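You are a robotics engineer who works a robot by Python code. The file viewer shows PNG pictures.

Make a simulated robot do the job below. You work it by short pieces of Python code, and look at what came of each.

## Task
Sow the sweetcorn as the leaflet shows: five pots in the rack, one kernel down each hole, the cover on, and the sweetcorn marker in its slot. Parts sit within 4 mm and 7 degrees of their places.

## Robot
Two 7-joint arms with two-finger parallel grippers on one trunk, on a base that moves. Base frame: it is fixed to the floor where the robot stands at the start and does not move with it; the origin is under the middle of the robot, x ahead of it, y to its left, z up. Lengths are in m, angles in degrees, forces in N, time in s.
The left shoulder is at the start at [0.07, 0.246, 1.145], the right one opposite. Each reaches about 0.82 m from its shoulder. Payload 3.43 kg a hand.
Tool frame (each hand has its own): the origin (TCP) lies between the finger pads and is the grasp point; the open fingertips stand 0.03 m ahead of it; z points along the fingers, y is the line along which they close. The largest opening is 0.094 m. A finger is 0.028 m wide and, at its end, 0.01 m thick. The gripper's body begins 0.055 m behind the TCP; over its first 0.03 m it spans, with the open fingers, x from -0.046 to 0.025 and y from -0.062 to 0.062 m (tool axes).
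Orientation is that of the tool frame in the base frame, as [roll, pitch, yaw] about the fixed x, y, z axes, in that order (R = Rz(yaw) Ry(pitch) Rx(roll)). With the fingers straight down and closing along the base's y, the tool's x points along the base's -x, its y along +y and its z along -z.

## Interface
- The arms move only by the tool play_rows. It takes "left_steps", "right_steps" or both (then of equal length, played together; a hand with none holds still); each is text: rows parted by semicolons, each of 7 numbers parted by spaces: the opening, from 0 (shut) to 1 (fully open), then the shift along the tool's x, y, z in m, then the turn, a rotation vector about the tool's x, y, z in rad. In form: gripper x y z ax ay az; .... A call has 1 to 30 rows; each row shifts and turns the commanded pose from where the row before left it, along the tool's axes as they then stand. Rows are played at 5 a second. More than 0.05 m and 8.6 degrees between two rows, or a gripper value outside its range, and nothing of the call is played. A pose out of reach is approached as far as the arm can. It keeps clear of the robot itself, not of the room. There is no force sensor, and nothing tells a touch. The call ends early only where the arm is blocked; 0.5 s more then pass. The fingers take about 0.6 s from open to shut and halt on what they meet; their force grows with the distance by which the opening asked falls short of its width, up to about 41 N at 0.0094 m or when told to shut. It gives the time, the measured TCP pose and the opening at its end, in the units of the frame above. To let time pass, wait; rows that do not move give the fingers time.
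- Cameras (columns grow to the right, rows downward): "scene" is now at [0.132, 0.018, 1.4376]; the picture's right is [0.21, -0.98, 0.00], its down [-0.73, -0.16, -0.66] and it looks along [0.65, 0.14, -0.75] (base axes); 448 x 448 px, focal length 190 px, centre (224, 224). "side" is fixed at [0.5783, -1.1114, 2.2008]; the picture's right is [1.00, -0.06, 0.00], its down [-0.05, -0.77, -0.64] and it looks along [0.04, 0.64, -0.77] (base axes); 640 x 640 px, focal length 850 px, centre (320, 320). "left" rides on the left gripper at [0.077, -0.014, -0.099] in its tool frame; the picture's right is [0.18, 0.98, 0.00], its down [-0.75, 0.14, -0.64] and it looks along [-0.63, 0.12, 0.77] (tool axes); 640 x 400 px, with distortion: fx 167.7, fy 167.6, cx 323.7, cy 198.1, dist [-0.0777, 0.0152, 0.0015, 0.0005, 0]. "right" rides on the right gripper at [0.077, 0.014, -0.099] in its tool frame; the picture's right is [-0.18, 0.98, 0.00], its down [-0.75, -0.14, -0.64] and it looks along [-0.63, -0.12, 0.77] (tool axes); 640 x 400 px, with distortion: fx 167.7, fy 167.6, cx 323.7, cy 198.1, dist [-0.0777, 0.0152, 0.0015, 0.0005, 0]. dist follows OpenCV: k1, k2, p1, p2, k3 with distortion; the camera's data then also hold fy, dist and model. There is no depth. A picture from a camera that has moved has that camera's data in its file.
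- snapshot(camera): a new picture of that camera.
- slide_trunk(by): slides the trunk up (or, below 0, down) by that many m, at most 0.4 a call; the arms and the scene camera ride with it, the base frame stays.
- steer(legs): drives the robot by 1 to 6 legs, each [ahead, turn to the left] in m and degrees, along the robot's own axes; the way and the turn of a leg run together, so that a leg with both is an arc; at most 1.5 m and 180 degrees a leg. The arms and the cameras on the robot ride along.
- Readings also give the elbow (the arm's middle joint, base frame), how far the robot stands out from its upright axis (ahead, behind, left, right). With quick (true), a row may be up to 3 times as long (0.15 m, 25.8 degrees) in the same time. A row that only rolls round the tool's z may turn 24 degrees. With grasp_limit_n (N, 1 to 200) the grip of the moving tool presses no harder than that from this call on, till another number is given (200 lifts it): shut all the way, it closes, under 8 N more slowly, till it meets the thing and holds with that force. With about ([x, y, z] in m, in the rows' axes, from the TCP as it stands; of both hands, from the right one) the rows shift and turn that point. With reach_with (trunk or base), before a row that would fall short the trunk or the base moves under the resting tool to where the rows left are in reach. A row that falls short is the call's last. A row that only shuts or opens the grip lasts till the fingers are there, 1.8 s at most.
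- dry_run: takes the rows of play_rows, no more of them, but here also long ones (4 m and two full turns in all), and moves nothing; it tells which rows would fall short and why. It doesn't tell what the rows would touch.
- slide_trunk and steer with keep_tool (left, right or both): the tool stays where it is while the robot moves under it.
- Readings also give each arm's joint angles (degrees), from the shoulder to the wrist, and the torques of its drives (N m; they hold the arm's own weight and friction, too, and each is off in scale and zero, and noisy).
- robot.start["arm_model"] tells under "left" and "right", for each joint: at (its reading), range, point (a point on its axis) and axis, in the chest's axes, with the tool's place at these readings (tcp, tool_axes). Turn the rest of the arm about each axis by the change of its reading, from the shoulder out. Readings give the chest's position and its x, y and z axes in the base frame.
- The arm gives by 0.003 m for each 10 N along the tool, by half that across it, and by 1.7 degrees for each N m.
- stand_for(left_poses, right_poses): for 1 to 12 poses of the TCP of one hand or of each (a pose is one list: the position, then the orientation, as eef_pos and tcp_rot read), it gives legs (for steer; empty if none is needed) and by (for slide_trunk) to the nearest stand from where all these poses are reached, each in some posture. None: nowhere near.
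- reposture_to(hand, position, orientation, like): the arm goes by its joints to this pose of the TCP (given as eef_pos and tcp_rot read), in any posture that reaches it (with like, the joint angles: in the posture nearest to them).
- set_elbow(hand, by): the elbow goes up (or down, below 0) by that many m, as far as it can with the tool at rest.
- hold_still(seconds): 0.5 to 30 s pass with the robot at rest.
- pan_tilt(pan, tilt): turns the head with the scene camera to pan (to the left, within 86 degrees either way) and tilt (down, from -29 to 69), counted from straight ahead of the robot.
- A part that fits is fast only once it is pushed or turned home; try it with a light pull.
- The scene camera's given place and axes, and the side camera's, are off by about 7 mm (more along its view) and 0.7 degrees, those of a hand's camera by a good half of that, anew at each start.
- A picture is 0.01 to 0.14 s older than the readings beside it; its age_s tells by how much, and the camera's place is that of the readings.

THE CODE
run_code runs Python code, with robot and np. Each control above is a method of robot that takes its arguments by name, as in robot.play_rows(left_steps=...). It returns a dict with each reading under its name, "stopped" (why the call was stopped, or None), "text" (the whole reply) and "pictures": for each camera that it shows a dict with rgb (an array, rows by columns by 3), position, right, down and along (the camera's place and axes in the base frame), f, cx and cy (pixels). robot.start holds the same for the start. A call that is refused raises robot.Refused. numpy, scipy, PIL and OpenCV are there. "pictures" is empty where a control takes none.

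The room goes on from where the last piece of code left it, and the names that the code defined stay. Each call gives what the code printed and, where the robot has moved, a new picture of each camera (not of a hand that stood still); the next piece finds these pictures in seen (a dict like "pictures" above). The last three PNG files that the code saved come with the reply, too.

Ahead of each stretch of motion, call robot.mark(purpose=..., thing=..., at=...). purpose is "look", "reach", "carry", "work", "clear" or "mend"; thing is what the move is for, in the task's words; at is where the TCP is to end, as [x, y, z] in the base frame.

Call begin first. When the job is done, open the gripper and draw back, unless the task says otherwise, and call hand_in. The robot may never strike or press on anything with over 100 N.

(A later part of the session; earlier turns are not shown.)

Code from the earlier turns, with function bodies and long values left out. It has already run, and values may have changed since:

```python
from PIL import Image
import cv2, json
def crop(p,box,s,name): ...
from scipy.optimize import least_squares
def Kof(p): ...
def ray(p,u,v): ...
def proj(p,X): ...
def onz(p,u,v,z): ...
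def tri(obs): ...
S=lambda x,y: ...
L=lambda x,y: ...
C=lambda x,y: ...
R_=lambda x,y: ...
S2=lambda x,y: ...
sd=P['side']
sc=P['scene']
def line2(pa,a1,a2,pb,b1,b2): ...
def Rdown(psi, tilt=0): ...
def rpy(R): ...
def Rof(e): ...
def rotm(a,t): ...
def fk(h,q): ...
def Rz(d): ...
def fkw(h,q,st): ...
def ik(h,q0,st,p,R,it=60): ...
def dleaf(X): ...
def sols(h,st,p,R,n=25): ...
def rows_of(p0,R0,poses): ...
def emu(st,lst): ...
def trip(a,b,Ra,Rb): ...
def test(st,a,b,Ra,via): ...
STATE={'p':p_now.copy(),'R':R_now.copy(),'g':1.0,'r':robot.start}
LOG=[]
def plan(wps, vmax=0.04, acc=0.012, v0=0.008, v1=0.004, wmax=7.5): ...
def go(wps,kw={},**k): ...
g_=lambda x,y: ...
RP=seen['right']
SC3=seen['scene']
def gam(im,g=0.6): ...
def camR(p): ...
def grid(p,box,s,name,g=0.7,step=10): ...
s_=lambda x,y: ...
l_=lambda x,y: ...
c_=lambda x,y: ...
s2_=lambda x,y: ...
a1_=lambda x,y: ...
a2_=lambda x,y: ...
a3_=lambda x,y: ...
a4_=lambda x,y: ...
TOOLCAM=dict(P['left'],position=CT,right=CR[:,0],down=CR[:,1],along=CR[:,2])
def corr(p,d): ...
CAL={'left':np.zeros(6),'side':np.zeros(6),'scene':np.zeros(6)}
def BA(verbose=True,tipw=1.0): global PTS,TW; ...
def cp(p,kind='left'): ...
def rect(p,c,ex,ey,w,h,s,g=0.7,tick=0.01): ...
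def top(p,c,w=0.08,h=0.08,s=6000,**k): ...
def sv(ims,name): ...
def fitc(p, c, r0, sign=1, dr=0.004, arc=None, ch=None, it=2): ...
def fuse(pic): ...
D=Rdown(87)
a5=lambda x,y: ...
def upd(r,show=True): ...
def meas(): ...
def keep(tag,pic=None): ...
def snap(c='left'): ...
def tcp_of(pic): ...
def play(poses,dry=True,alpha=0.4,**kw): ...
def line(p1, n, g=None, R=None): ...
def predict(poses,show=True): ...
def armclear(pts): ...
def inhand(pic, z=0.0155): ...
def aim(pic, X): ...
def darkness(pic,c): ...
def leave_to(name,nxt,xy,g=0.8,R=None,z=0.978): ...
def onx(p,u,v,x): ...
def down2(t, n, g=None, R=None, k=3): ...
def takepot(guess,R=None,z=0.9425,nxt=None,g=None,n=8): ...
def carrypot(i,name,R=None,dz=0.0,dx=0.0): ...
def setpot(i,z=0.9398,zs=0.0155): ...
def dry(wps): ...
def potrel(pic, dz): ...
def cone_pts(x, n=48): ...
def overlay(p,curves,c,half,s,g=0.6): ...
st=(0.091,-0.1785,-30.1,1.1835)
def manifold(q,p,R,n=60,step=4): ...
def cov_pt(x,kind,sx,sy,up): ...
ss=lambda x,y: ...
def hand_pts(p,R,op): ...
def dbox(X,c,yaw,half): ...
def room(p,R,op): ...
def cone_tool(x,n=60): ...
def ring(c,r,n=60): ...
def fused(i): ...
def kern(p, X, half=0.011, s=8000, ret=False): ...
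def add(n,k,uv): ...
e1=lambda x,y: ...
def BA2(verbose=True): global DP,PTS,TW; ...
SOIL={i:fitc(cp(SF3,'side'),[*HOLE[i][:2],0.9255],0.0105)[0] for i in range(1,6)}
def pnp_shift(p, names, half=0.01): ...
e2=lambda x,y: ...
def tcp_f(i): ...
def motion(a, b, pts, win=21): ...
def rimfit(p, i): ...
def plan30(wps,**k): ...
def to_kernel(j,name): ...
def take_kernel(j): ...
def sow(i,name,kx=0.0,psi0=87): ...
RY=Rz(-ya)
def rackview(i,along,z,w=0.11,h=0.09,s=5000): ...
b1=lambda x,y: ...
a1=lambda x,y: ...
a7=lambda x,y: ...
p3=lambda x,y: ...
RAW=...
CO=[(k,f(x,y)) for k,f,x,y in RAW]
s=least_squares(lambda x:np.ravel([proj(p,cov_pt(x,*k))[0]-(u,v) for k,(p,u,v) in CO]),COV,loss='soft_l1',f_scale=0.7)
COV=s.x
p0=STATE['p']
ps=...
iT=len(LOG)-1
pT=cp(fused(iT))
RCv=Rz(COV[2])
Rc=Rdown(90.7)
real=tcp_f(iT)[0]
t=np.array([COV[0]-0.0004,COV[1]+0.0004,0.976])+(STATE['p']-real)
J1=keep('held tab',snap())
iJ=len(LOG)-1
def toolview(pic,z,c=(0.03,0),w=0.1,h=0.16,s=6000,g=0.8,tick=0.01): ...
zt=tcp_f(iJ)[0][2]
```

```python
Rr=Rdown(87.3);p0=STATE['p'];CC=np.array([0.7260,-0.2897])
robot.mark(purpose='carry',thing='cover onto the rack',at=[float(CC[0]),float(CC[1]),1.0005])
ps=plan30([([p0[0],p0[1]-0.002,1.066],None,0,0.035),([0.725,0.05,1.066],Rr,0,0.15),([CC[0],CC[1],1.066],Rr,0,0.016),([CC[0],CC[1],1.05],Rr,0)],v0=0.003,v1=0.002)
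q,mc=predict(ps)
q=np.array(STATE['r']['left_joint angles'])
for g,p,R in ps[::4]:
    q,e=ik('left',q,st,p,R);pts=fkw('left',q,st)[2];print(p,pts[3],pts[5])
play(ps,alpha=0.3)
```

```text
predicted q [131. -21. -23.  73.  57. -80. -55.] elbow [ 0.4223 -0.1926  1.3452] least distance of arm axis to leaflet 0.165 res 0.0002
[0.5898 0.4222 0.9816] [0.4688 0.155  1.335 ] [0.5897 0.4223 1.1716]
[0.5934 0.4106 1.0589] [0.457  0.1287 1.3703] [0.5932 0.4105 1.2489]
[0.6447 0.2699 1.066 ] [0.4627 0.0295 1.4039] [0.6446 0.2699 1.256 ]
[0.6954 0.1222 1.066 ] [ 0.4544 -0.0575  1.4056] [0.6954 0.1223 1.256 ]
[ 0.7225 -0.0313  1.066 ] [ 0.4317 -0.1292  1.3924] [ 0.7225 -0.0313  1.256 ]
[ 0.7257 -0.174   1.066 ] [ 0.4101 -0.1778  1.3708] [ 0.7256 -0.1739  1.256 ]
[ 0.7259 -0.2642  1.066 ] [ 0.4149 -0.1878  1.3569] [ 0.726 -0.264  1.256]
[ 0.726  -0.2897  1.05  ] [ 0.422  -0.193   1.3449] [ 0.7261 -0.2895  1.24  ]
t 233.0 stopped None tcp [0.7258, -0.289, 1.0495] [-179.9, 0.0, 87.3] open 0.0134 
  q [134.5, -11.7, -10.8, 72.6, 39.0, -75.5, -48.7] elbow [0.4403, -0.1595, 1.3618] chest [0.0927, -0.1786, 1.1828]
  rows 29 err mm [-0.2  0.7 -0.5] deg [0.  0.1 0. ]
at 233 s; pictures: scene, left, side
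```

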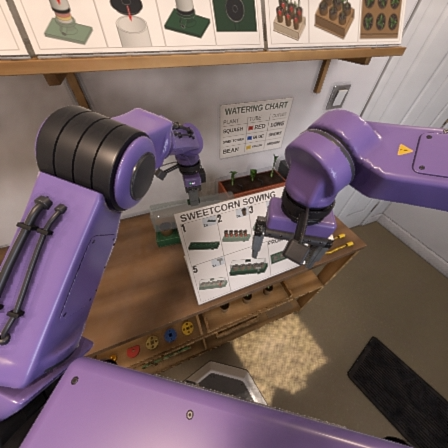

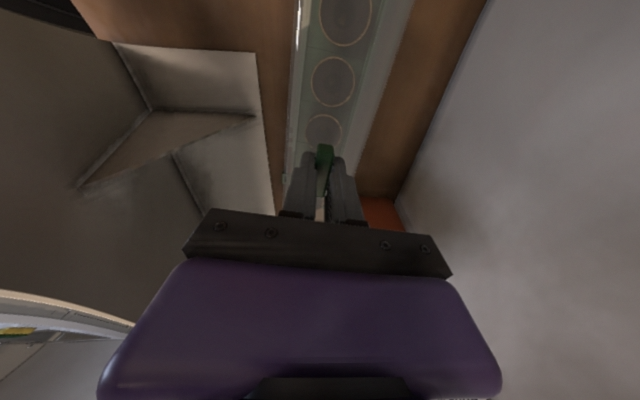

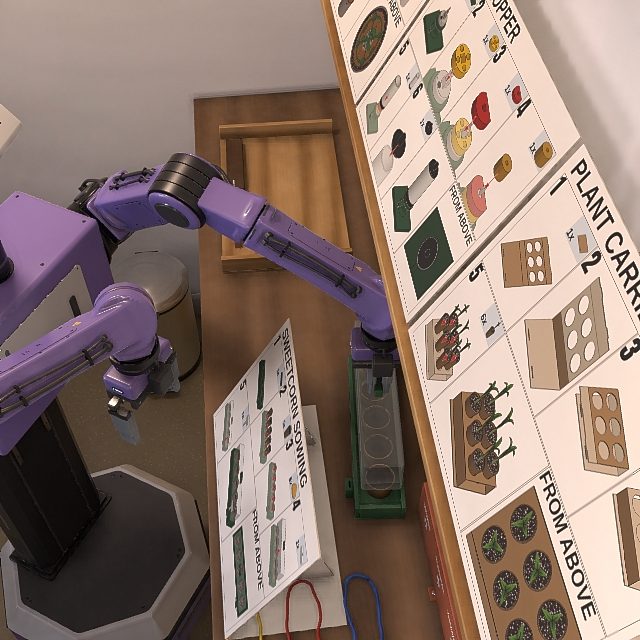

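```python
K1=keep('cover hover');iK=len(LOG)-1;pK=cp(fused(iK));print(tcp_f(iK)[0],STATE['p'])
avg=np.mean([snap()['rgb'].astype(float) for _ in range(4)]+[K1['rgb']],0)
def stretch(im,lo=1,hi=99.5):
    im=im.astype(float);a=np.percentile(im,lo,axis=(0,1));b=np.percentile(im,hi,axis=(0,1));return (np.clip((im-a)/(b-a).mean(),0,1)**0.8*255).astype(np.uint8)
pA=dict(pK,rgb=avg.astype(np.uint8))
sv([stretch(top(pA,SOIL[i],0.055,0.055,9000,g=1,tick=0)) for i in (1,2,3)],'a.png')
for i in (1,2):print(i,fitc(pA,SOIL[i]+[0,0,0.005],0.0222,dr=0.003),SOIL[i])
zt=0.9749
sv([toolview(K1,zt-COV[5]),toolview(K1,zt-0.8685),toolview(J1,zt-COV[5])],'b.png')
tp,Rt=tcp_f(iK)
def coverlines(tp,Rt,dx=0.0003):
    o=[];hl,hw=0.1528,0.0327
    for z in (0.9749-COV[5],0.9749-0.8685):
        for a,b in [((-hl,-hw),(hl,-hw)),((-hl,hw),(hl,hw)),((-hl,-hw),(-hl,hw)),((hl,-hw),(hl,hw))]:
            o.append(np.c_[np.linspace(a,b,30)+[dx,-0.0004],np.full(30,z)]@Rt.T+tp)
    return o
sv([overlay(cp(seen['side'],'side'),coverlines(tp,Rt),[0.72,-0.40,0.95],60,9,0.6)],'c.png')
```

```text
[ 0.726  -0.2892  1.0496] [ 0.7259 -0.2895  1.0499]
1 (array([ 0.7311, -0.1712,  0.9305]), np.float64(0.0229), 0.01, 43) [ 0.7312 -0.1708  0.9255]
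2 (array([ 0.7296, -0.2297,  0.9305]), np.float64(0.0227), 0.13, 72) [ 0.7298 -0.2301  0.9255]
at 233 s; pictures: a.png, b.png, c.png
```

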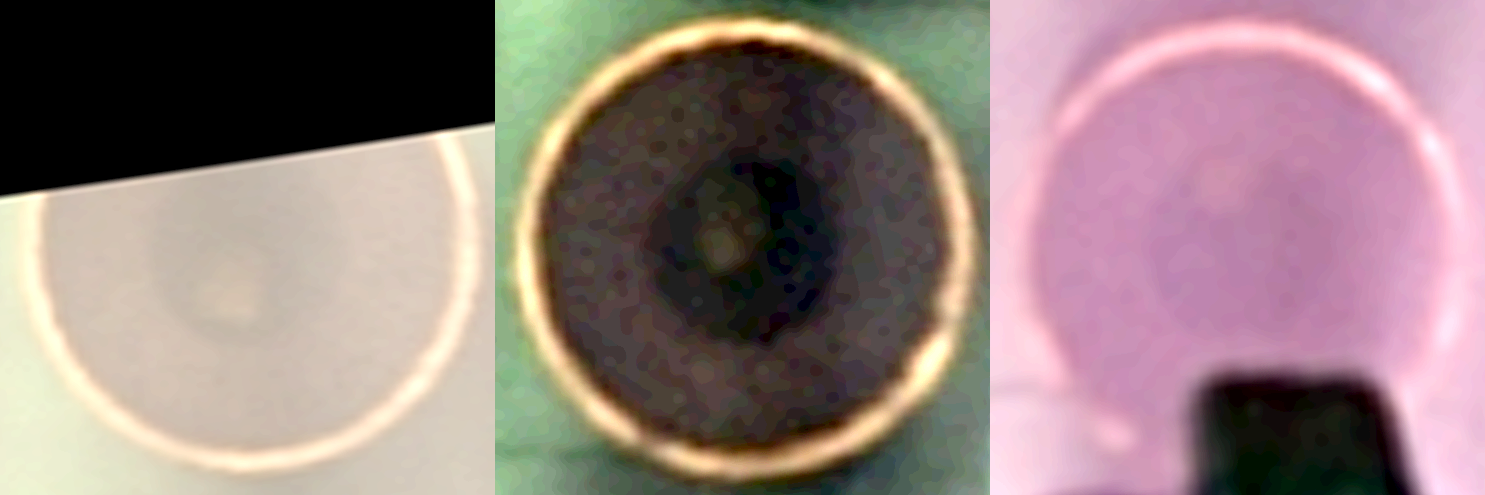

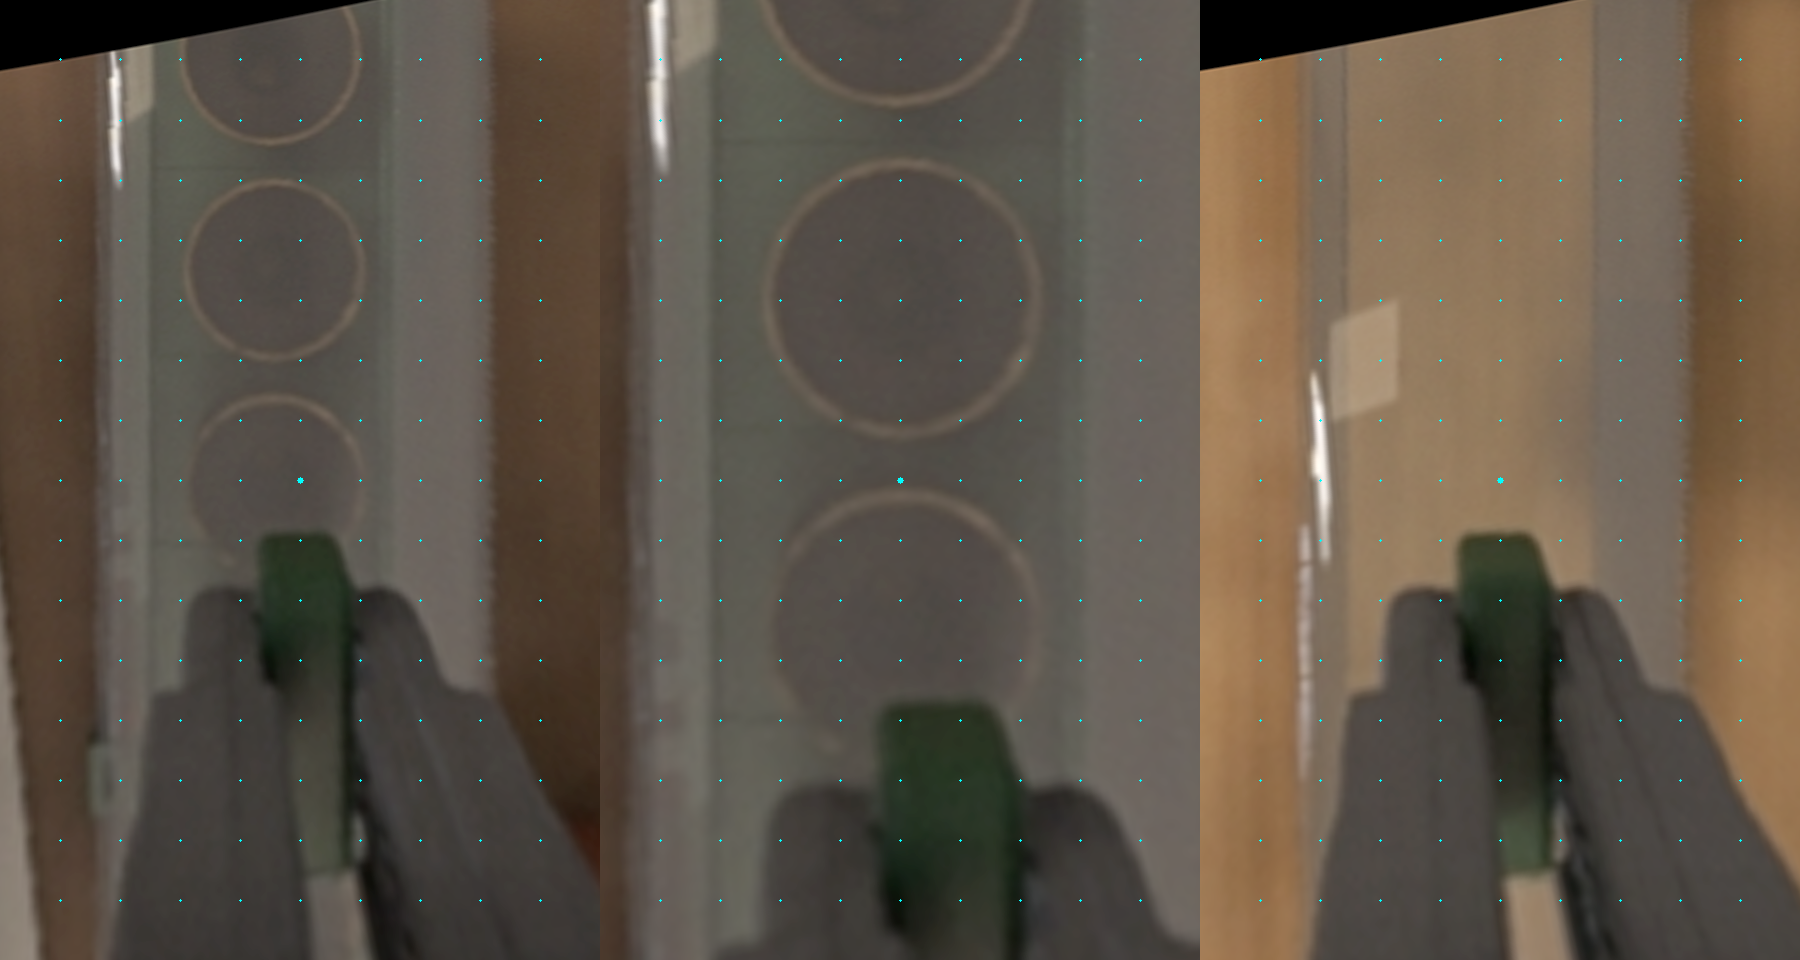

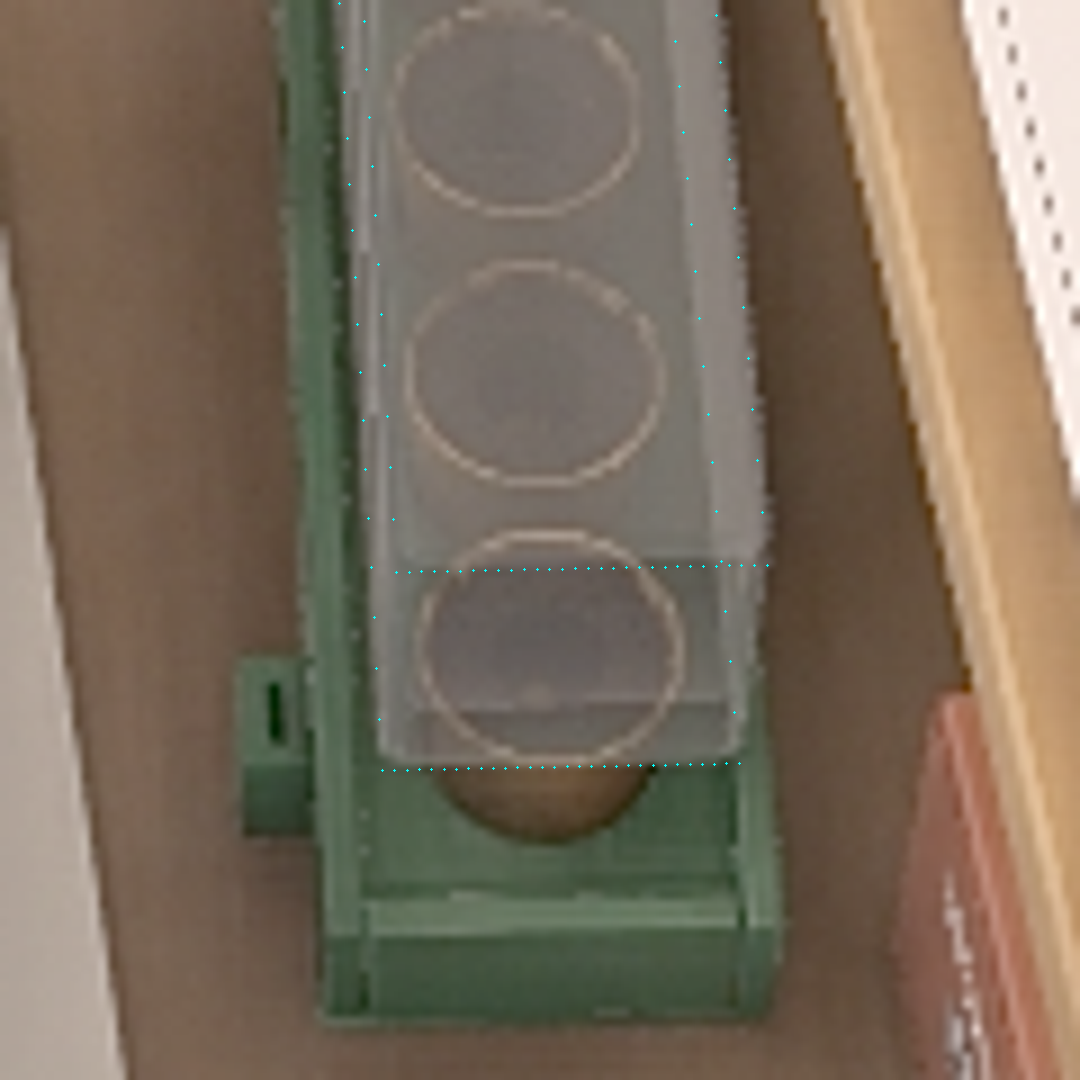

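```python
real=tcp_f(iK)[0];t=np.array([0.7263,-0.2899,1.0104])+(STATE['p']-real)
play(down2(t,10,R=Rr,k=3),alpha=0)
K2=keep('cover low',snap());i2=len(LOG)-1;tp,Rt=tcp_f(i2);print(tp,rpy(Rt));S2_=snap('side')
avg=np.mean([snap()['rgb'].astype(float) for _ in range(3)]+[K2['rgb']],0).astype(np.uint8)
v=toolview(dict(K2,rgb=avg),0.1064+0.004,c=(0.02,0),w=0.11,h=0.19,s=6000,g=1,tick=0)
v=stretch(v,5,99).copy()
for xx in(-0.035,-0.0327,0.0327,0.035):
    for yy in range(0,v.shape[0],40):cv2.circle(v,(int((xx+0.055)*6000),yy),1,(0,255,255),-1)
Image.fromarray(v).save('a.png')
def seat(z,hw=0.0348,hl=0.1548):
    return [np.c_[np.linspace(a,b,30),np.zeros(30)]@RY.T+[0.7260,-0.2897,z] for a,b in [((-hw,-hl),(hw,-hl)),((-hw,hl),(hw,hl)),((-hw,-hl),(-hw,hl)),((hw,-hl),(hw,hl))]]
pS=cp(S2_,'side')
sv([overlay(pS,[],[0.72,-0.42,0.91],36,11,0.6),overlay(pS,coverlines(tp,Rt)[4:]+seat(0.898),[0.72,-0.42,0.91],36,11,0.6)],'b.png')
print(fitc(cp(dict(fused(i2),rgb=avg)),SOIL[2]+[0,0,0.005],0.0222,dr=0.003))
```

```text
t 235.4 stopped None tcp [0.7268, -0.29, 1.0111] [-179.9, 0.1, 87.4] open 0.0134 
  q [130.7, -11.7, -10.6, 73.3, 37.6, -70.0, -50.8] elbow [0.4539, -0.1654, 1.3454] chest [0.0925, -0.1787, 1.1828]
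  rows 10 err mm [0.6 0.2 0.4] deg [-0.1  0.1  0.1]
[ 0.727  -0.2896  1.0114] [-179.9111    0.0744   87.4298]
(array([ 0.7299, -0.2299,  0.9305]), np.float64(0.0229), 0.04, 72)
at 235 s; pictures: scene, left, side, a.png, b.png
```

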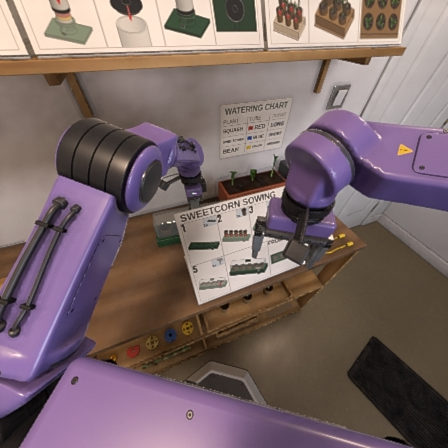

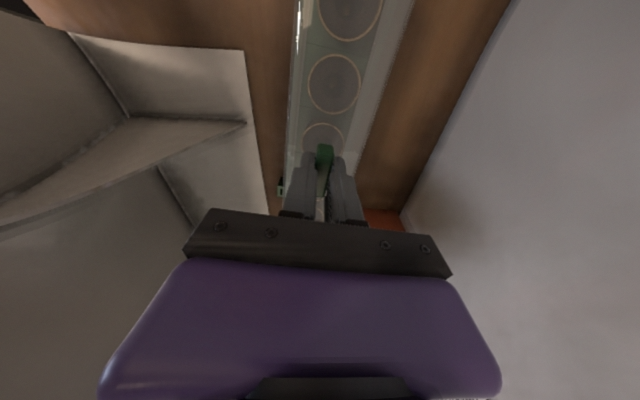

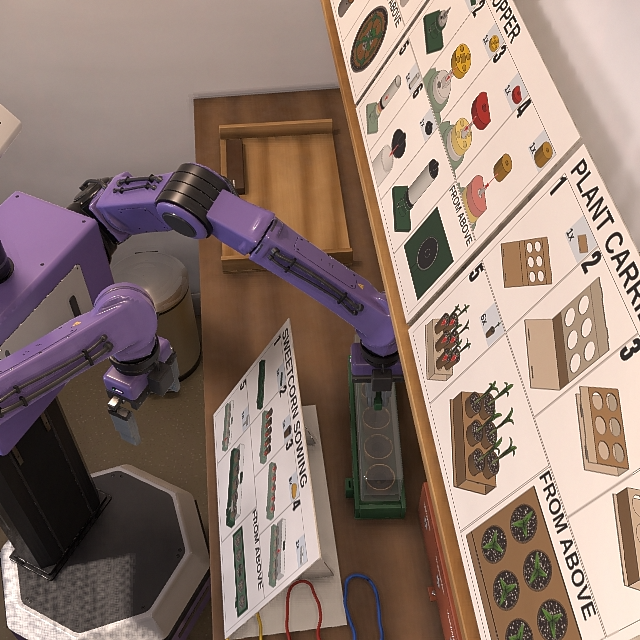

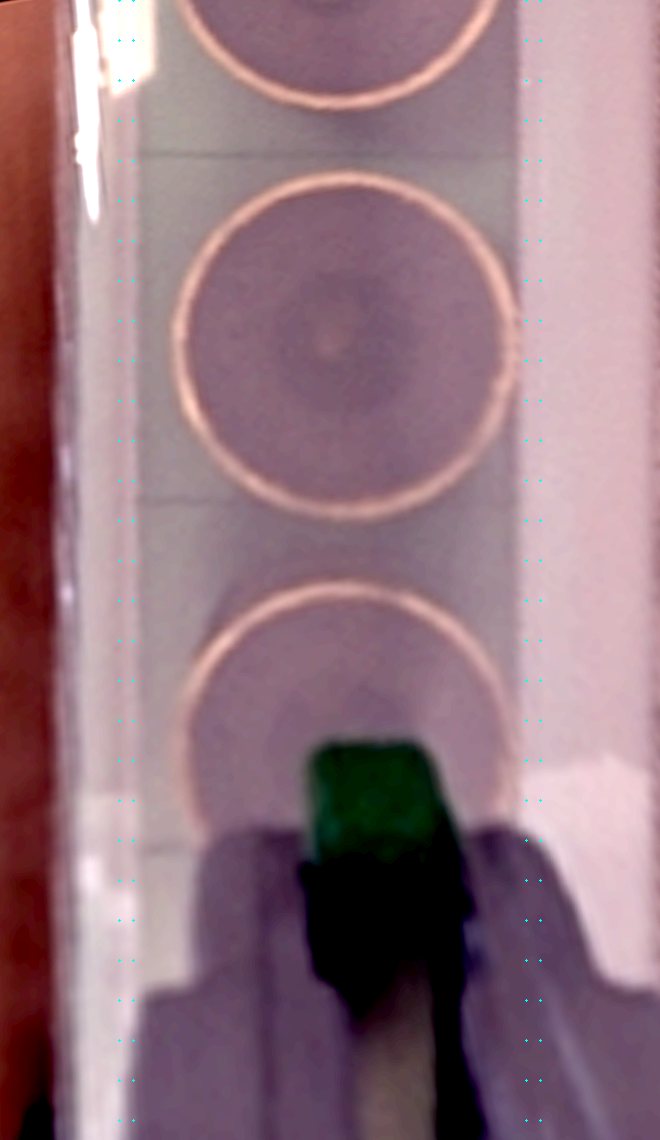

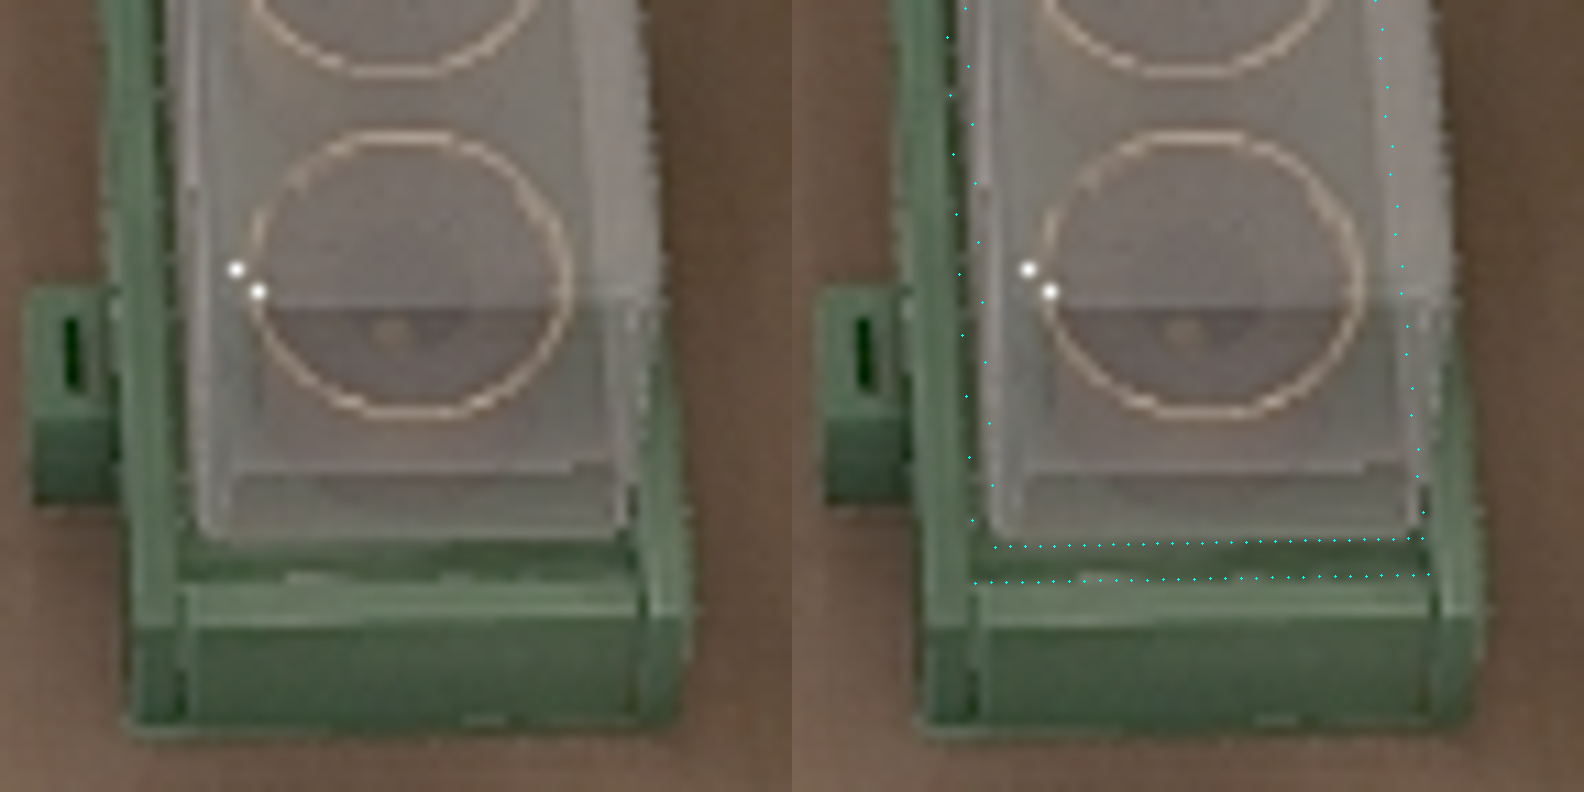

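```python
print(STATE['r']['left_joint torques'])
play(line(STATE['p']+[0,-0.0003,-0.012],6),alpha=0);print(STATE['r']['left_joint torques'])
K3=keep('cover seated',snap());i3=len(LOG)-1;tp,Rt=tcp_f(i3);print(tp,rpy(Rt));S3_=snap('side');pS=cp(S3_,'side')
sv([overlay(pS,[],[0.72,-0.42,0.91],36,11,0.6),overlay(pS,coverlines(tp,Rt)+seat(0.898),[0.72,-0.42,0.91],36,11,0.6)],'b.png')
```

```text
[19.02, 1.19, -2.71, -7.68, -0.04, 0.03, 0.06]
t 236.9 stopped None tcp [0.7265, -0.2912, 0.9995] [-179.9, -0.2, 87.3] open 0.0134 
  q [129.5, -11.9, -10.5, 73.1, 37.2, -68.9, -51.0] elbow [0.4532, -0.1684, 1.3411] chest [0.0906, -0.179, 1.1824]
  rows 6 err mm [ 0.3 -0.7  0.8] deg [0.2  0.09 0.  ]
[16.84, 1.93, -1.79, -6.21, -0.02, -0.06, 0.06]
[ 0.7262 -0.2911  1.0006] [-179.9611   -0.1662   87.3192]
at 237 s; pictures: scene, left, side, b.png
```

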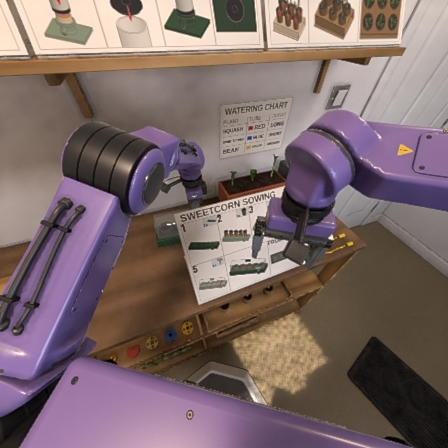

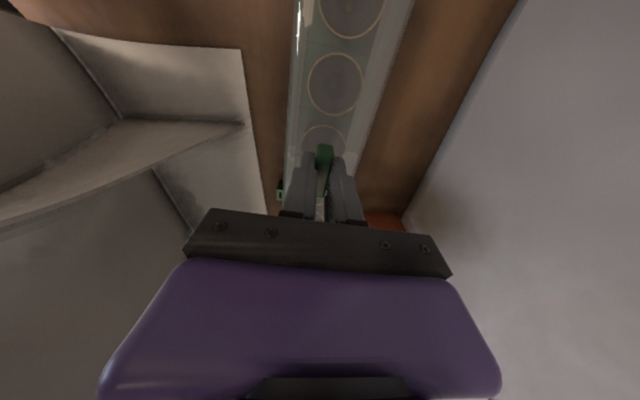

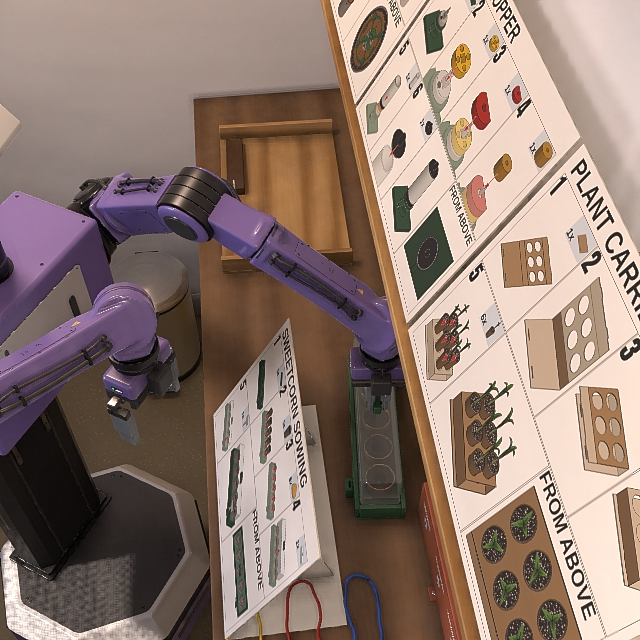

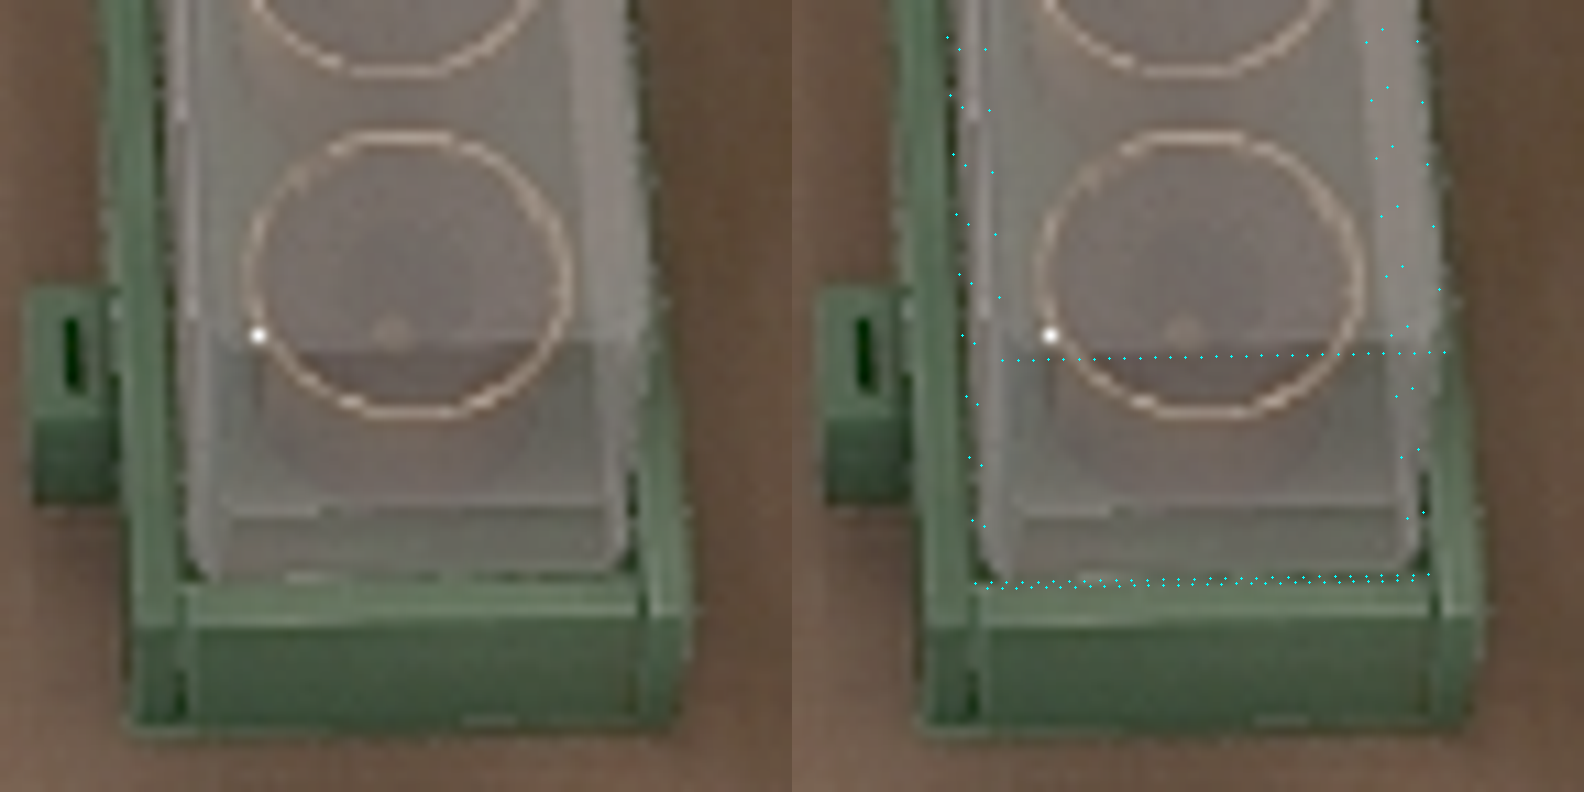

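```python
robot.mark(purpose='work',thing='cover (press it home)',at=[0.7263,-0.29,1.0])
play(line(STATE['p']-[0,0,0.0025],2),alpha=0);print(STATE['r']['left_joint torques'])
K4=keep('cover pressed',snap());print(tcp_f(len(LOG)-1)[0])
S4_=snap('side')
for kk in (K2,K3,K4):
    pp=dict(cp(K3),rgb=kk['rgb']);print([fitc(pp,SOIL[i]+[0,0,0.005],0.0222,dr=0.003)[:2] for i in (2,)])
pts=np.array([[0.6227,-0.2115,0.862],onz(cp(K3),246,124,0.862),onz(cp(K3),120,118,0.93),onz(cp(K3),70,35,0.862)])
print(motion(K3,K4,pts,21)[0],motion(K2,K3,pts,31)[0])
sv([overlay(cp(S3_,'side'),[],[0.72,-0.42,0.91],36,11,0.6),overlay(cp(S4_,'side'),[],[0.72,-0.42,0.91],36,11,0.6)],'b.png')
```

```text
t 237.4 stopped None tcp [0.7265, -0.2912, 0.9995] [-179.9, -0.2, 87.3] open 0.0134 
  q [129.4, -11.9, -10.5, 72.9, 37.2, -68.9, -51.0] elbow [0.4527, -0.1673, 1.34] chest [0.0903, -0.1788, 1.1824]
  rows 2 err mm [ 0.3 -0.7  3.3] deg [0.2  0.09 0.  ]
[14.63, 1.2, -1.26, -5.09, 0.06, -0.06, 0.08]
[ 0.7262 -0.2911  1.0006]
[(array([ 0.7284, -0.2303,  0.9305]), np.float64(0.0217))]
[(array([ 0.7295, -0.2303,  0.9305]), np.float64(0.0229))]
[(array([ 0.7295, -0.2302,  0.9305]), np.float64(0.0229))]
[-0.03 -0.06 -0.04] [ -0.86  -0.75 -10.66]
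at 237 s; pictures: scene, side, b.png
```

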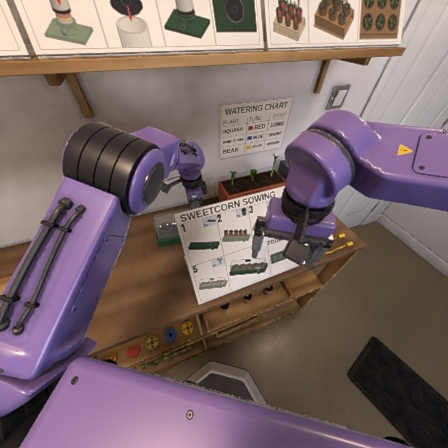

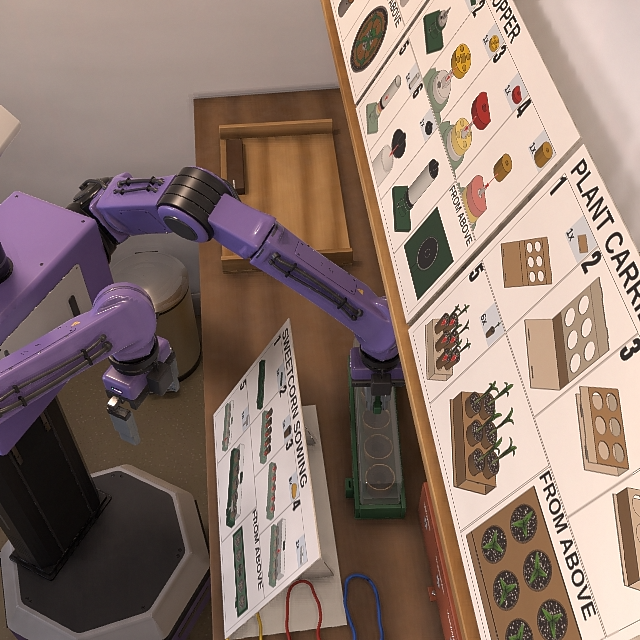

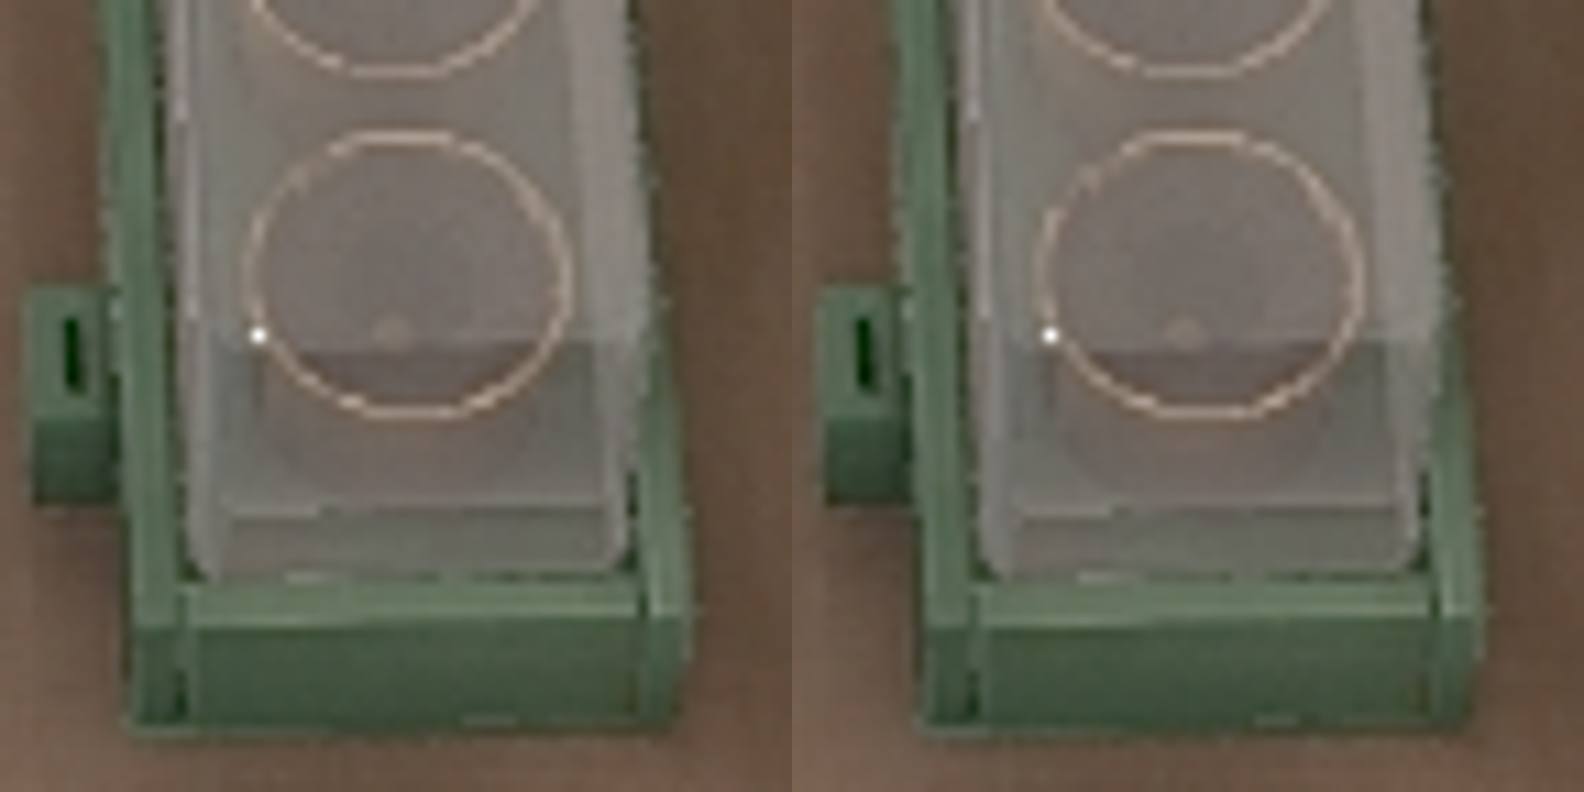

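```python
MC=np.array([0.4794,0.2165,0.0]);RM=Rz(1.6)
sv([rect(cp(fused(i)),MC+[0.001,0,0.912],RM[:,1],[0,0,-1],0.07,0.1,7000,g=0.6,tick=0.005) for i in (32,31,5)],'a.png')
def slotview(p,z,s=16000):
    c=np.array([0.671,-0.3973,z]);return rect(p,c,RY[:,0],-RY[:,1],0.026,0.036,s,g=0.55,tick=0.002)
a=[slotview(cp(fused(i)),0.8846) for i in (12,13,43,44)]
b=[slotview(cp(fused(i)),0.8846) for i in (49,50,2)]+[slotview(cp(sd,'side'),0.8846)]
Image.fromarray(np.vstack([np.hstack(a),np.hstack(b)])).save('b.png')
sv([rect(cp(RP,'left') if False else RP,[0.47,-0.26,0.93],[0,-1,0],[-0.5,0,-0.866],0.2,0.16,5000,g=0.9,tick=0)],'c.png')
```

```text
at 237 s; pictures: a.png, b.png, c.png
```

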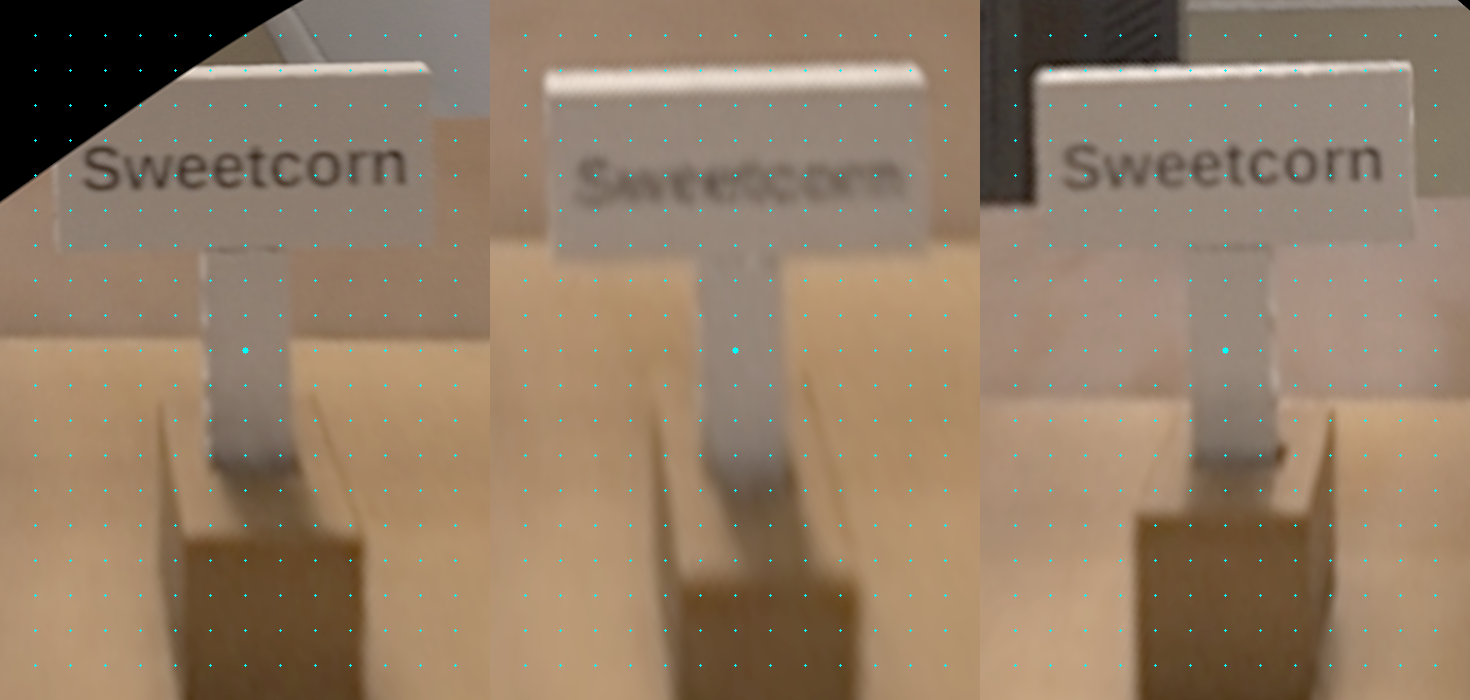

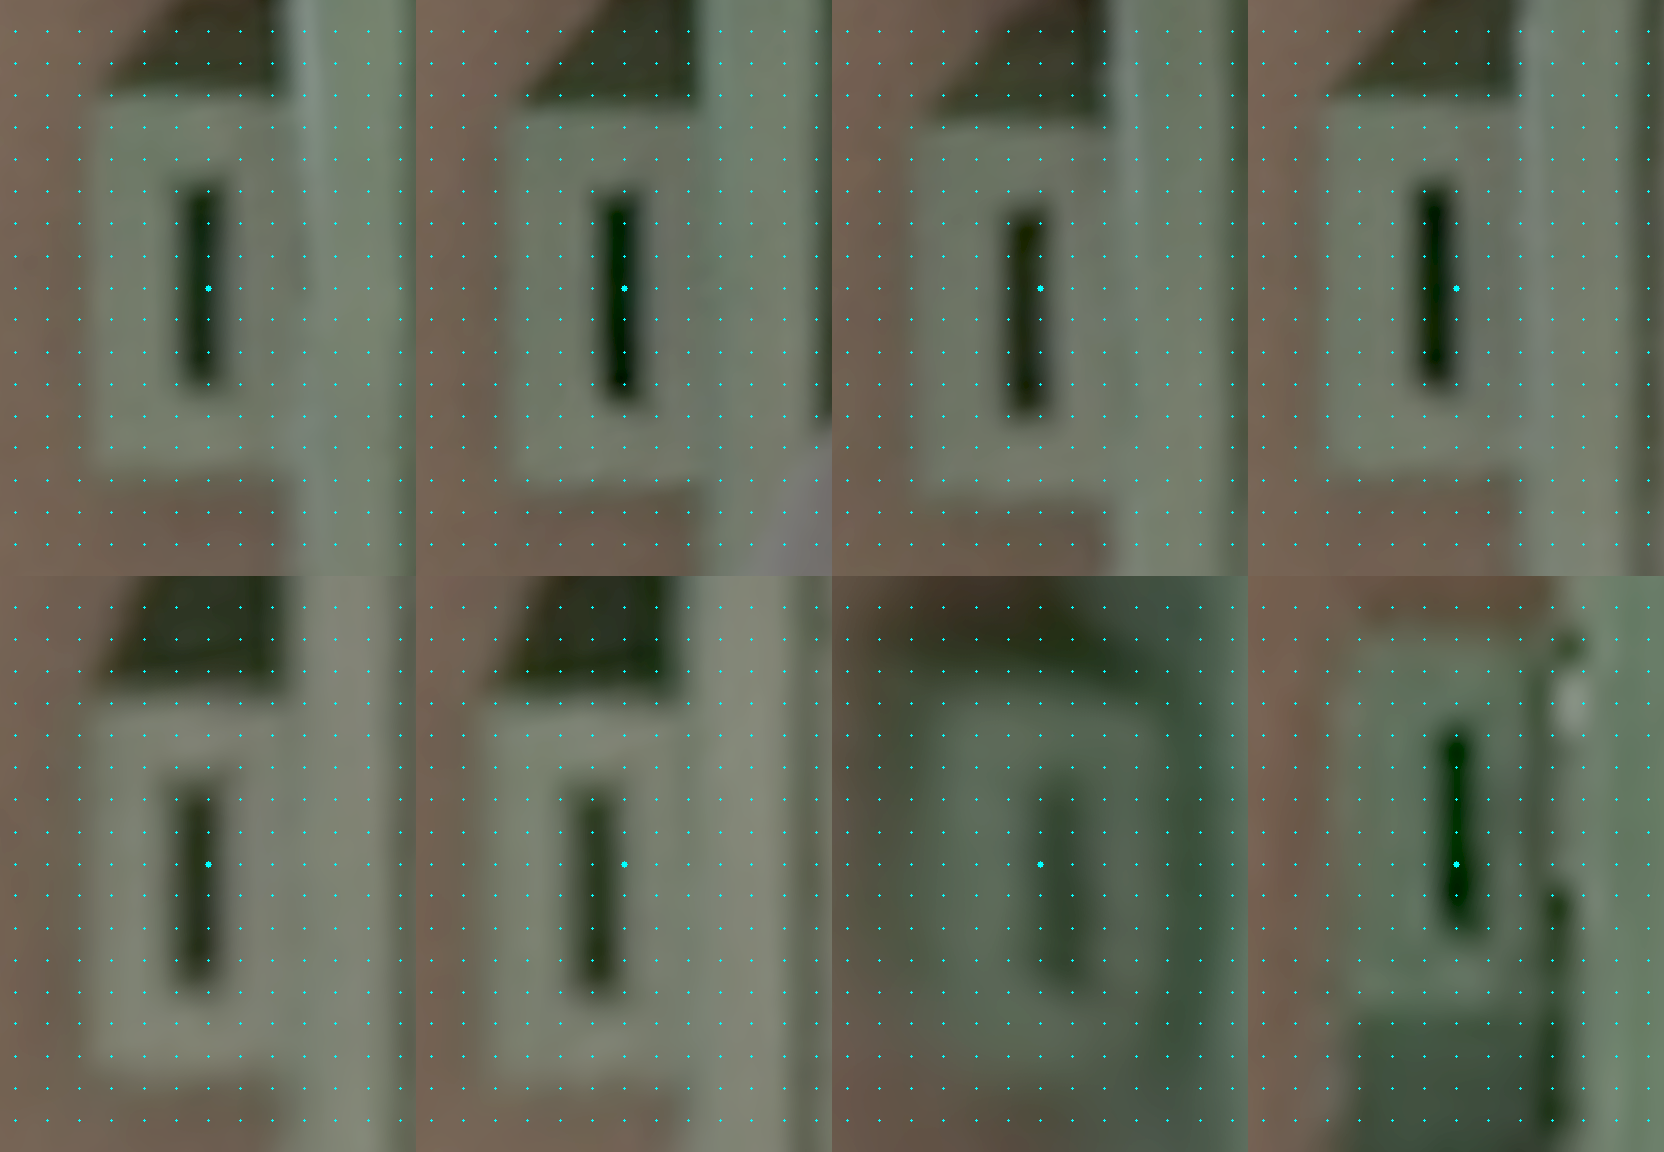

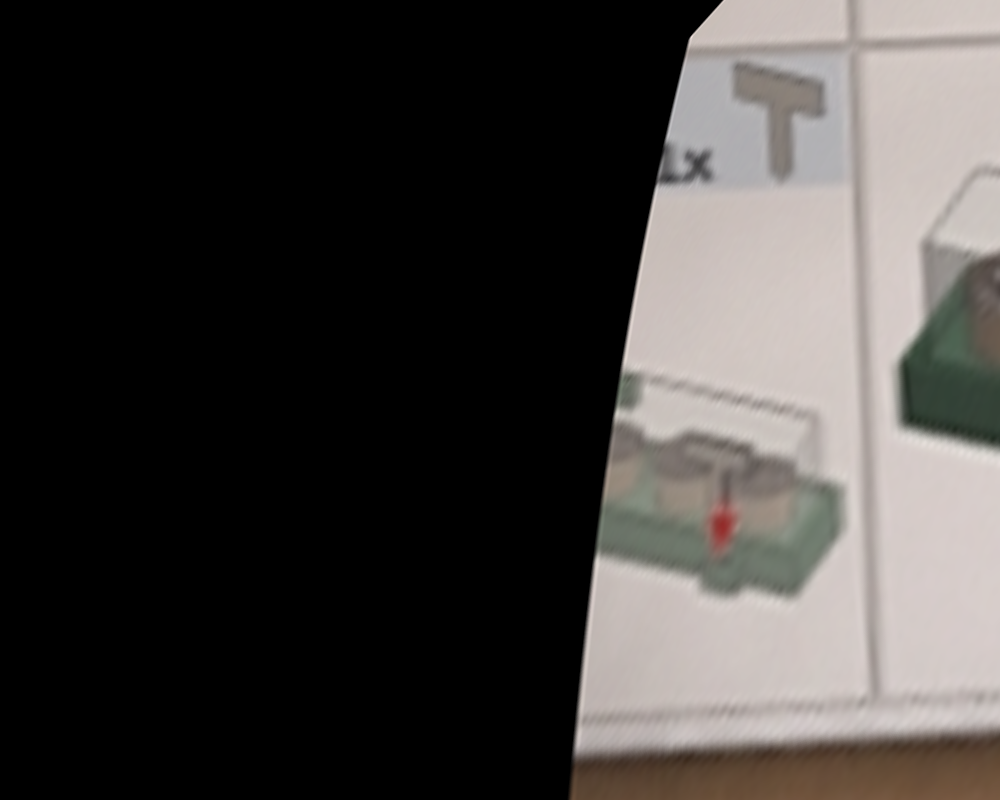

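```python
def slotfit(p,c,s=16000):
    im=rect(p,c,RY[:,0],-RY[:,1],0.010,0.020,s,g=1,tick=0).astype(float)[...,1]
    bg=np.percentile(im,70);w=np.clip(bg*0.8-im,0,None);w[w<0.35*w.max()]=0
    n,lab,stt,cen=cv2.connectedComponentsWithStats((w>0).astype(np.uint8));k=1+np.argmax(stt[1:,4]);w=w*(lab==k)
    yy,xx=np.mgrid[:im.shape[0],:im.shape[1]];cx=(w*xx).sum()/w.sum();cy=stt[k,1]+stt[k,3]/2-0.5
    return np.array(c)+RY[:,0]*((cx+.5)/s-0.005)-RY[:,1]*((cy+.5)/s-0.010),stt[k,2:4]/s
ob=[]
for i in (12,13,14,43,44,45,49,50,51,'S','S2'):
    p=cp(sd,'side') if i=='S' else cp(S4_,'side') if i=='S2' else cp(fused(i));f=slotfit(p,[0.6708,-0.397,0.8875]);print(i,f);ob.append((p,*proj(p,f[0])[0]))
SLOT,res_=tri(ob+ob[-2:]);print(SLOT,res_)
Rmk=Rdown(91.6);gm=np.array([0.4805,0.2163,0.9745])
w=[([0.726,-0.29,1.05],Rr),([0.70,0.0,1.05],Rr),(gm+[0.01,0,0.06],Rmk),(gm,Rmk),(gm+[0,0,0.06],Rmk),([0.70,0.0,1.07],Rr),([0.68,-0.25,1.08],Rr),([0.671,-0.397,1.05],Rr),([0.671,-0.397,0.966],Rr)]
print(dry(w));q,_=predict(plan([(p,R,0,0.05) for p,R in w[:4]]))
for m in manifold(q,gm,Rmk)[::4]: print('    ',np.round(m[0]),m[1],round(m[2],3),round(m[3],1))
q,_=predict(plan([(p,R,0,0.05) for p,R in w]))
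```

```text
12 (array([ 0.6712, -0.3962,  0.8875]), array([0.0032, 0.0129]))
13 (array([ 0.6716, -0.3968,  0.8875]), array([0.003 , 0.0131]))
14 (array([ 0.6715, -0.3969,  0.8875]), array([0.0031, 0.0132]))
43 (array([ 0.6707, -0.3978,  0.8875]), array([0.0031, 0.0131]))
44 (array([ 0.6704, -0.3961,  0.8875]), array([0.003 , 0.0131]))
45 (array([ 0.6711, -0.3972,  0.8875]), array([0.003 , 0.0131]))
49 (array([ 0.671 , -0.3968,  0.8875]), array([0.0034, 0.0129]))
50 (array([ 0.6699, -0.3971,  0.8875]), array([0.0032, 0.013 ]))
51 (array([ 0.6701, -0.3967,  0.8875]), array([0.0033, 0.0127]))
S (array([ 0.6711, -0.3968,  0.8875]), array([0.0031, 0.0129]))
S2 (array([ 0.6712, -0.3968,  0.8875]), array([0.0032, 0.0129]))
[ 0.6709 -0.3969  0.8875] [0.0006, 0.0006, 0.0006, 0.0009, 0.0009, 0.0004, 0.0001, 0.001, 0.0009, 0.0002, 0.0003, 0.0002, 0.0003]
every row is in reach
predicted q [ 168.   16.  -75.  134.   25.  -33. -141.] elbow [0.3832 0.06   1.4454] least distance of arm axis to leaflet 0.142 res 0.0001
     [ 167.   16.  -76.  134.   28.  -33. -143.] [0.3843 0.0598 1.4465] 0.119 2.2
     [ 161.   14.  -76.  134.   40.  -36. -152.] [0.4036 0.0422 1.4411] 0.112 2.2
     [ 154.   13.  -76.  134.   52.  -39. -160.] [0.4244 0.0217 1.4323] 0.105 2.2
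     [ 147.   11.  -76.  134.   63.  -45. -166.] [ 0.4469 -0.0009  1.4184] 0.102 2.1
     [ 139.    9.  -77.  134.   74.  -52. -170.] [ 0.4702 -0.0247  1.398 ] 0.103 1.9
predicted q [123. -21.  -4.  64.  36. -69. -37.] elbow [ 0.4343 -0.2106  1.3044] least distance of arm axis to leaflet 0.076 res 0.0002
at 237 s; pictures: scene, side
```

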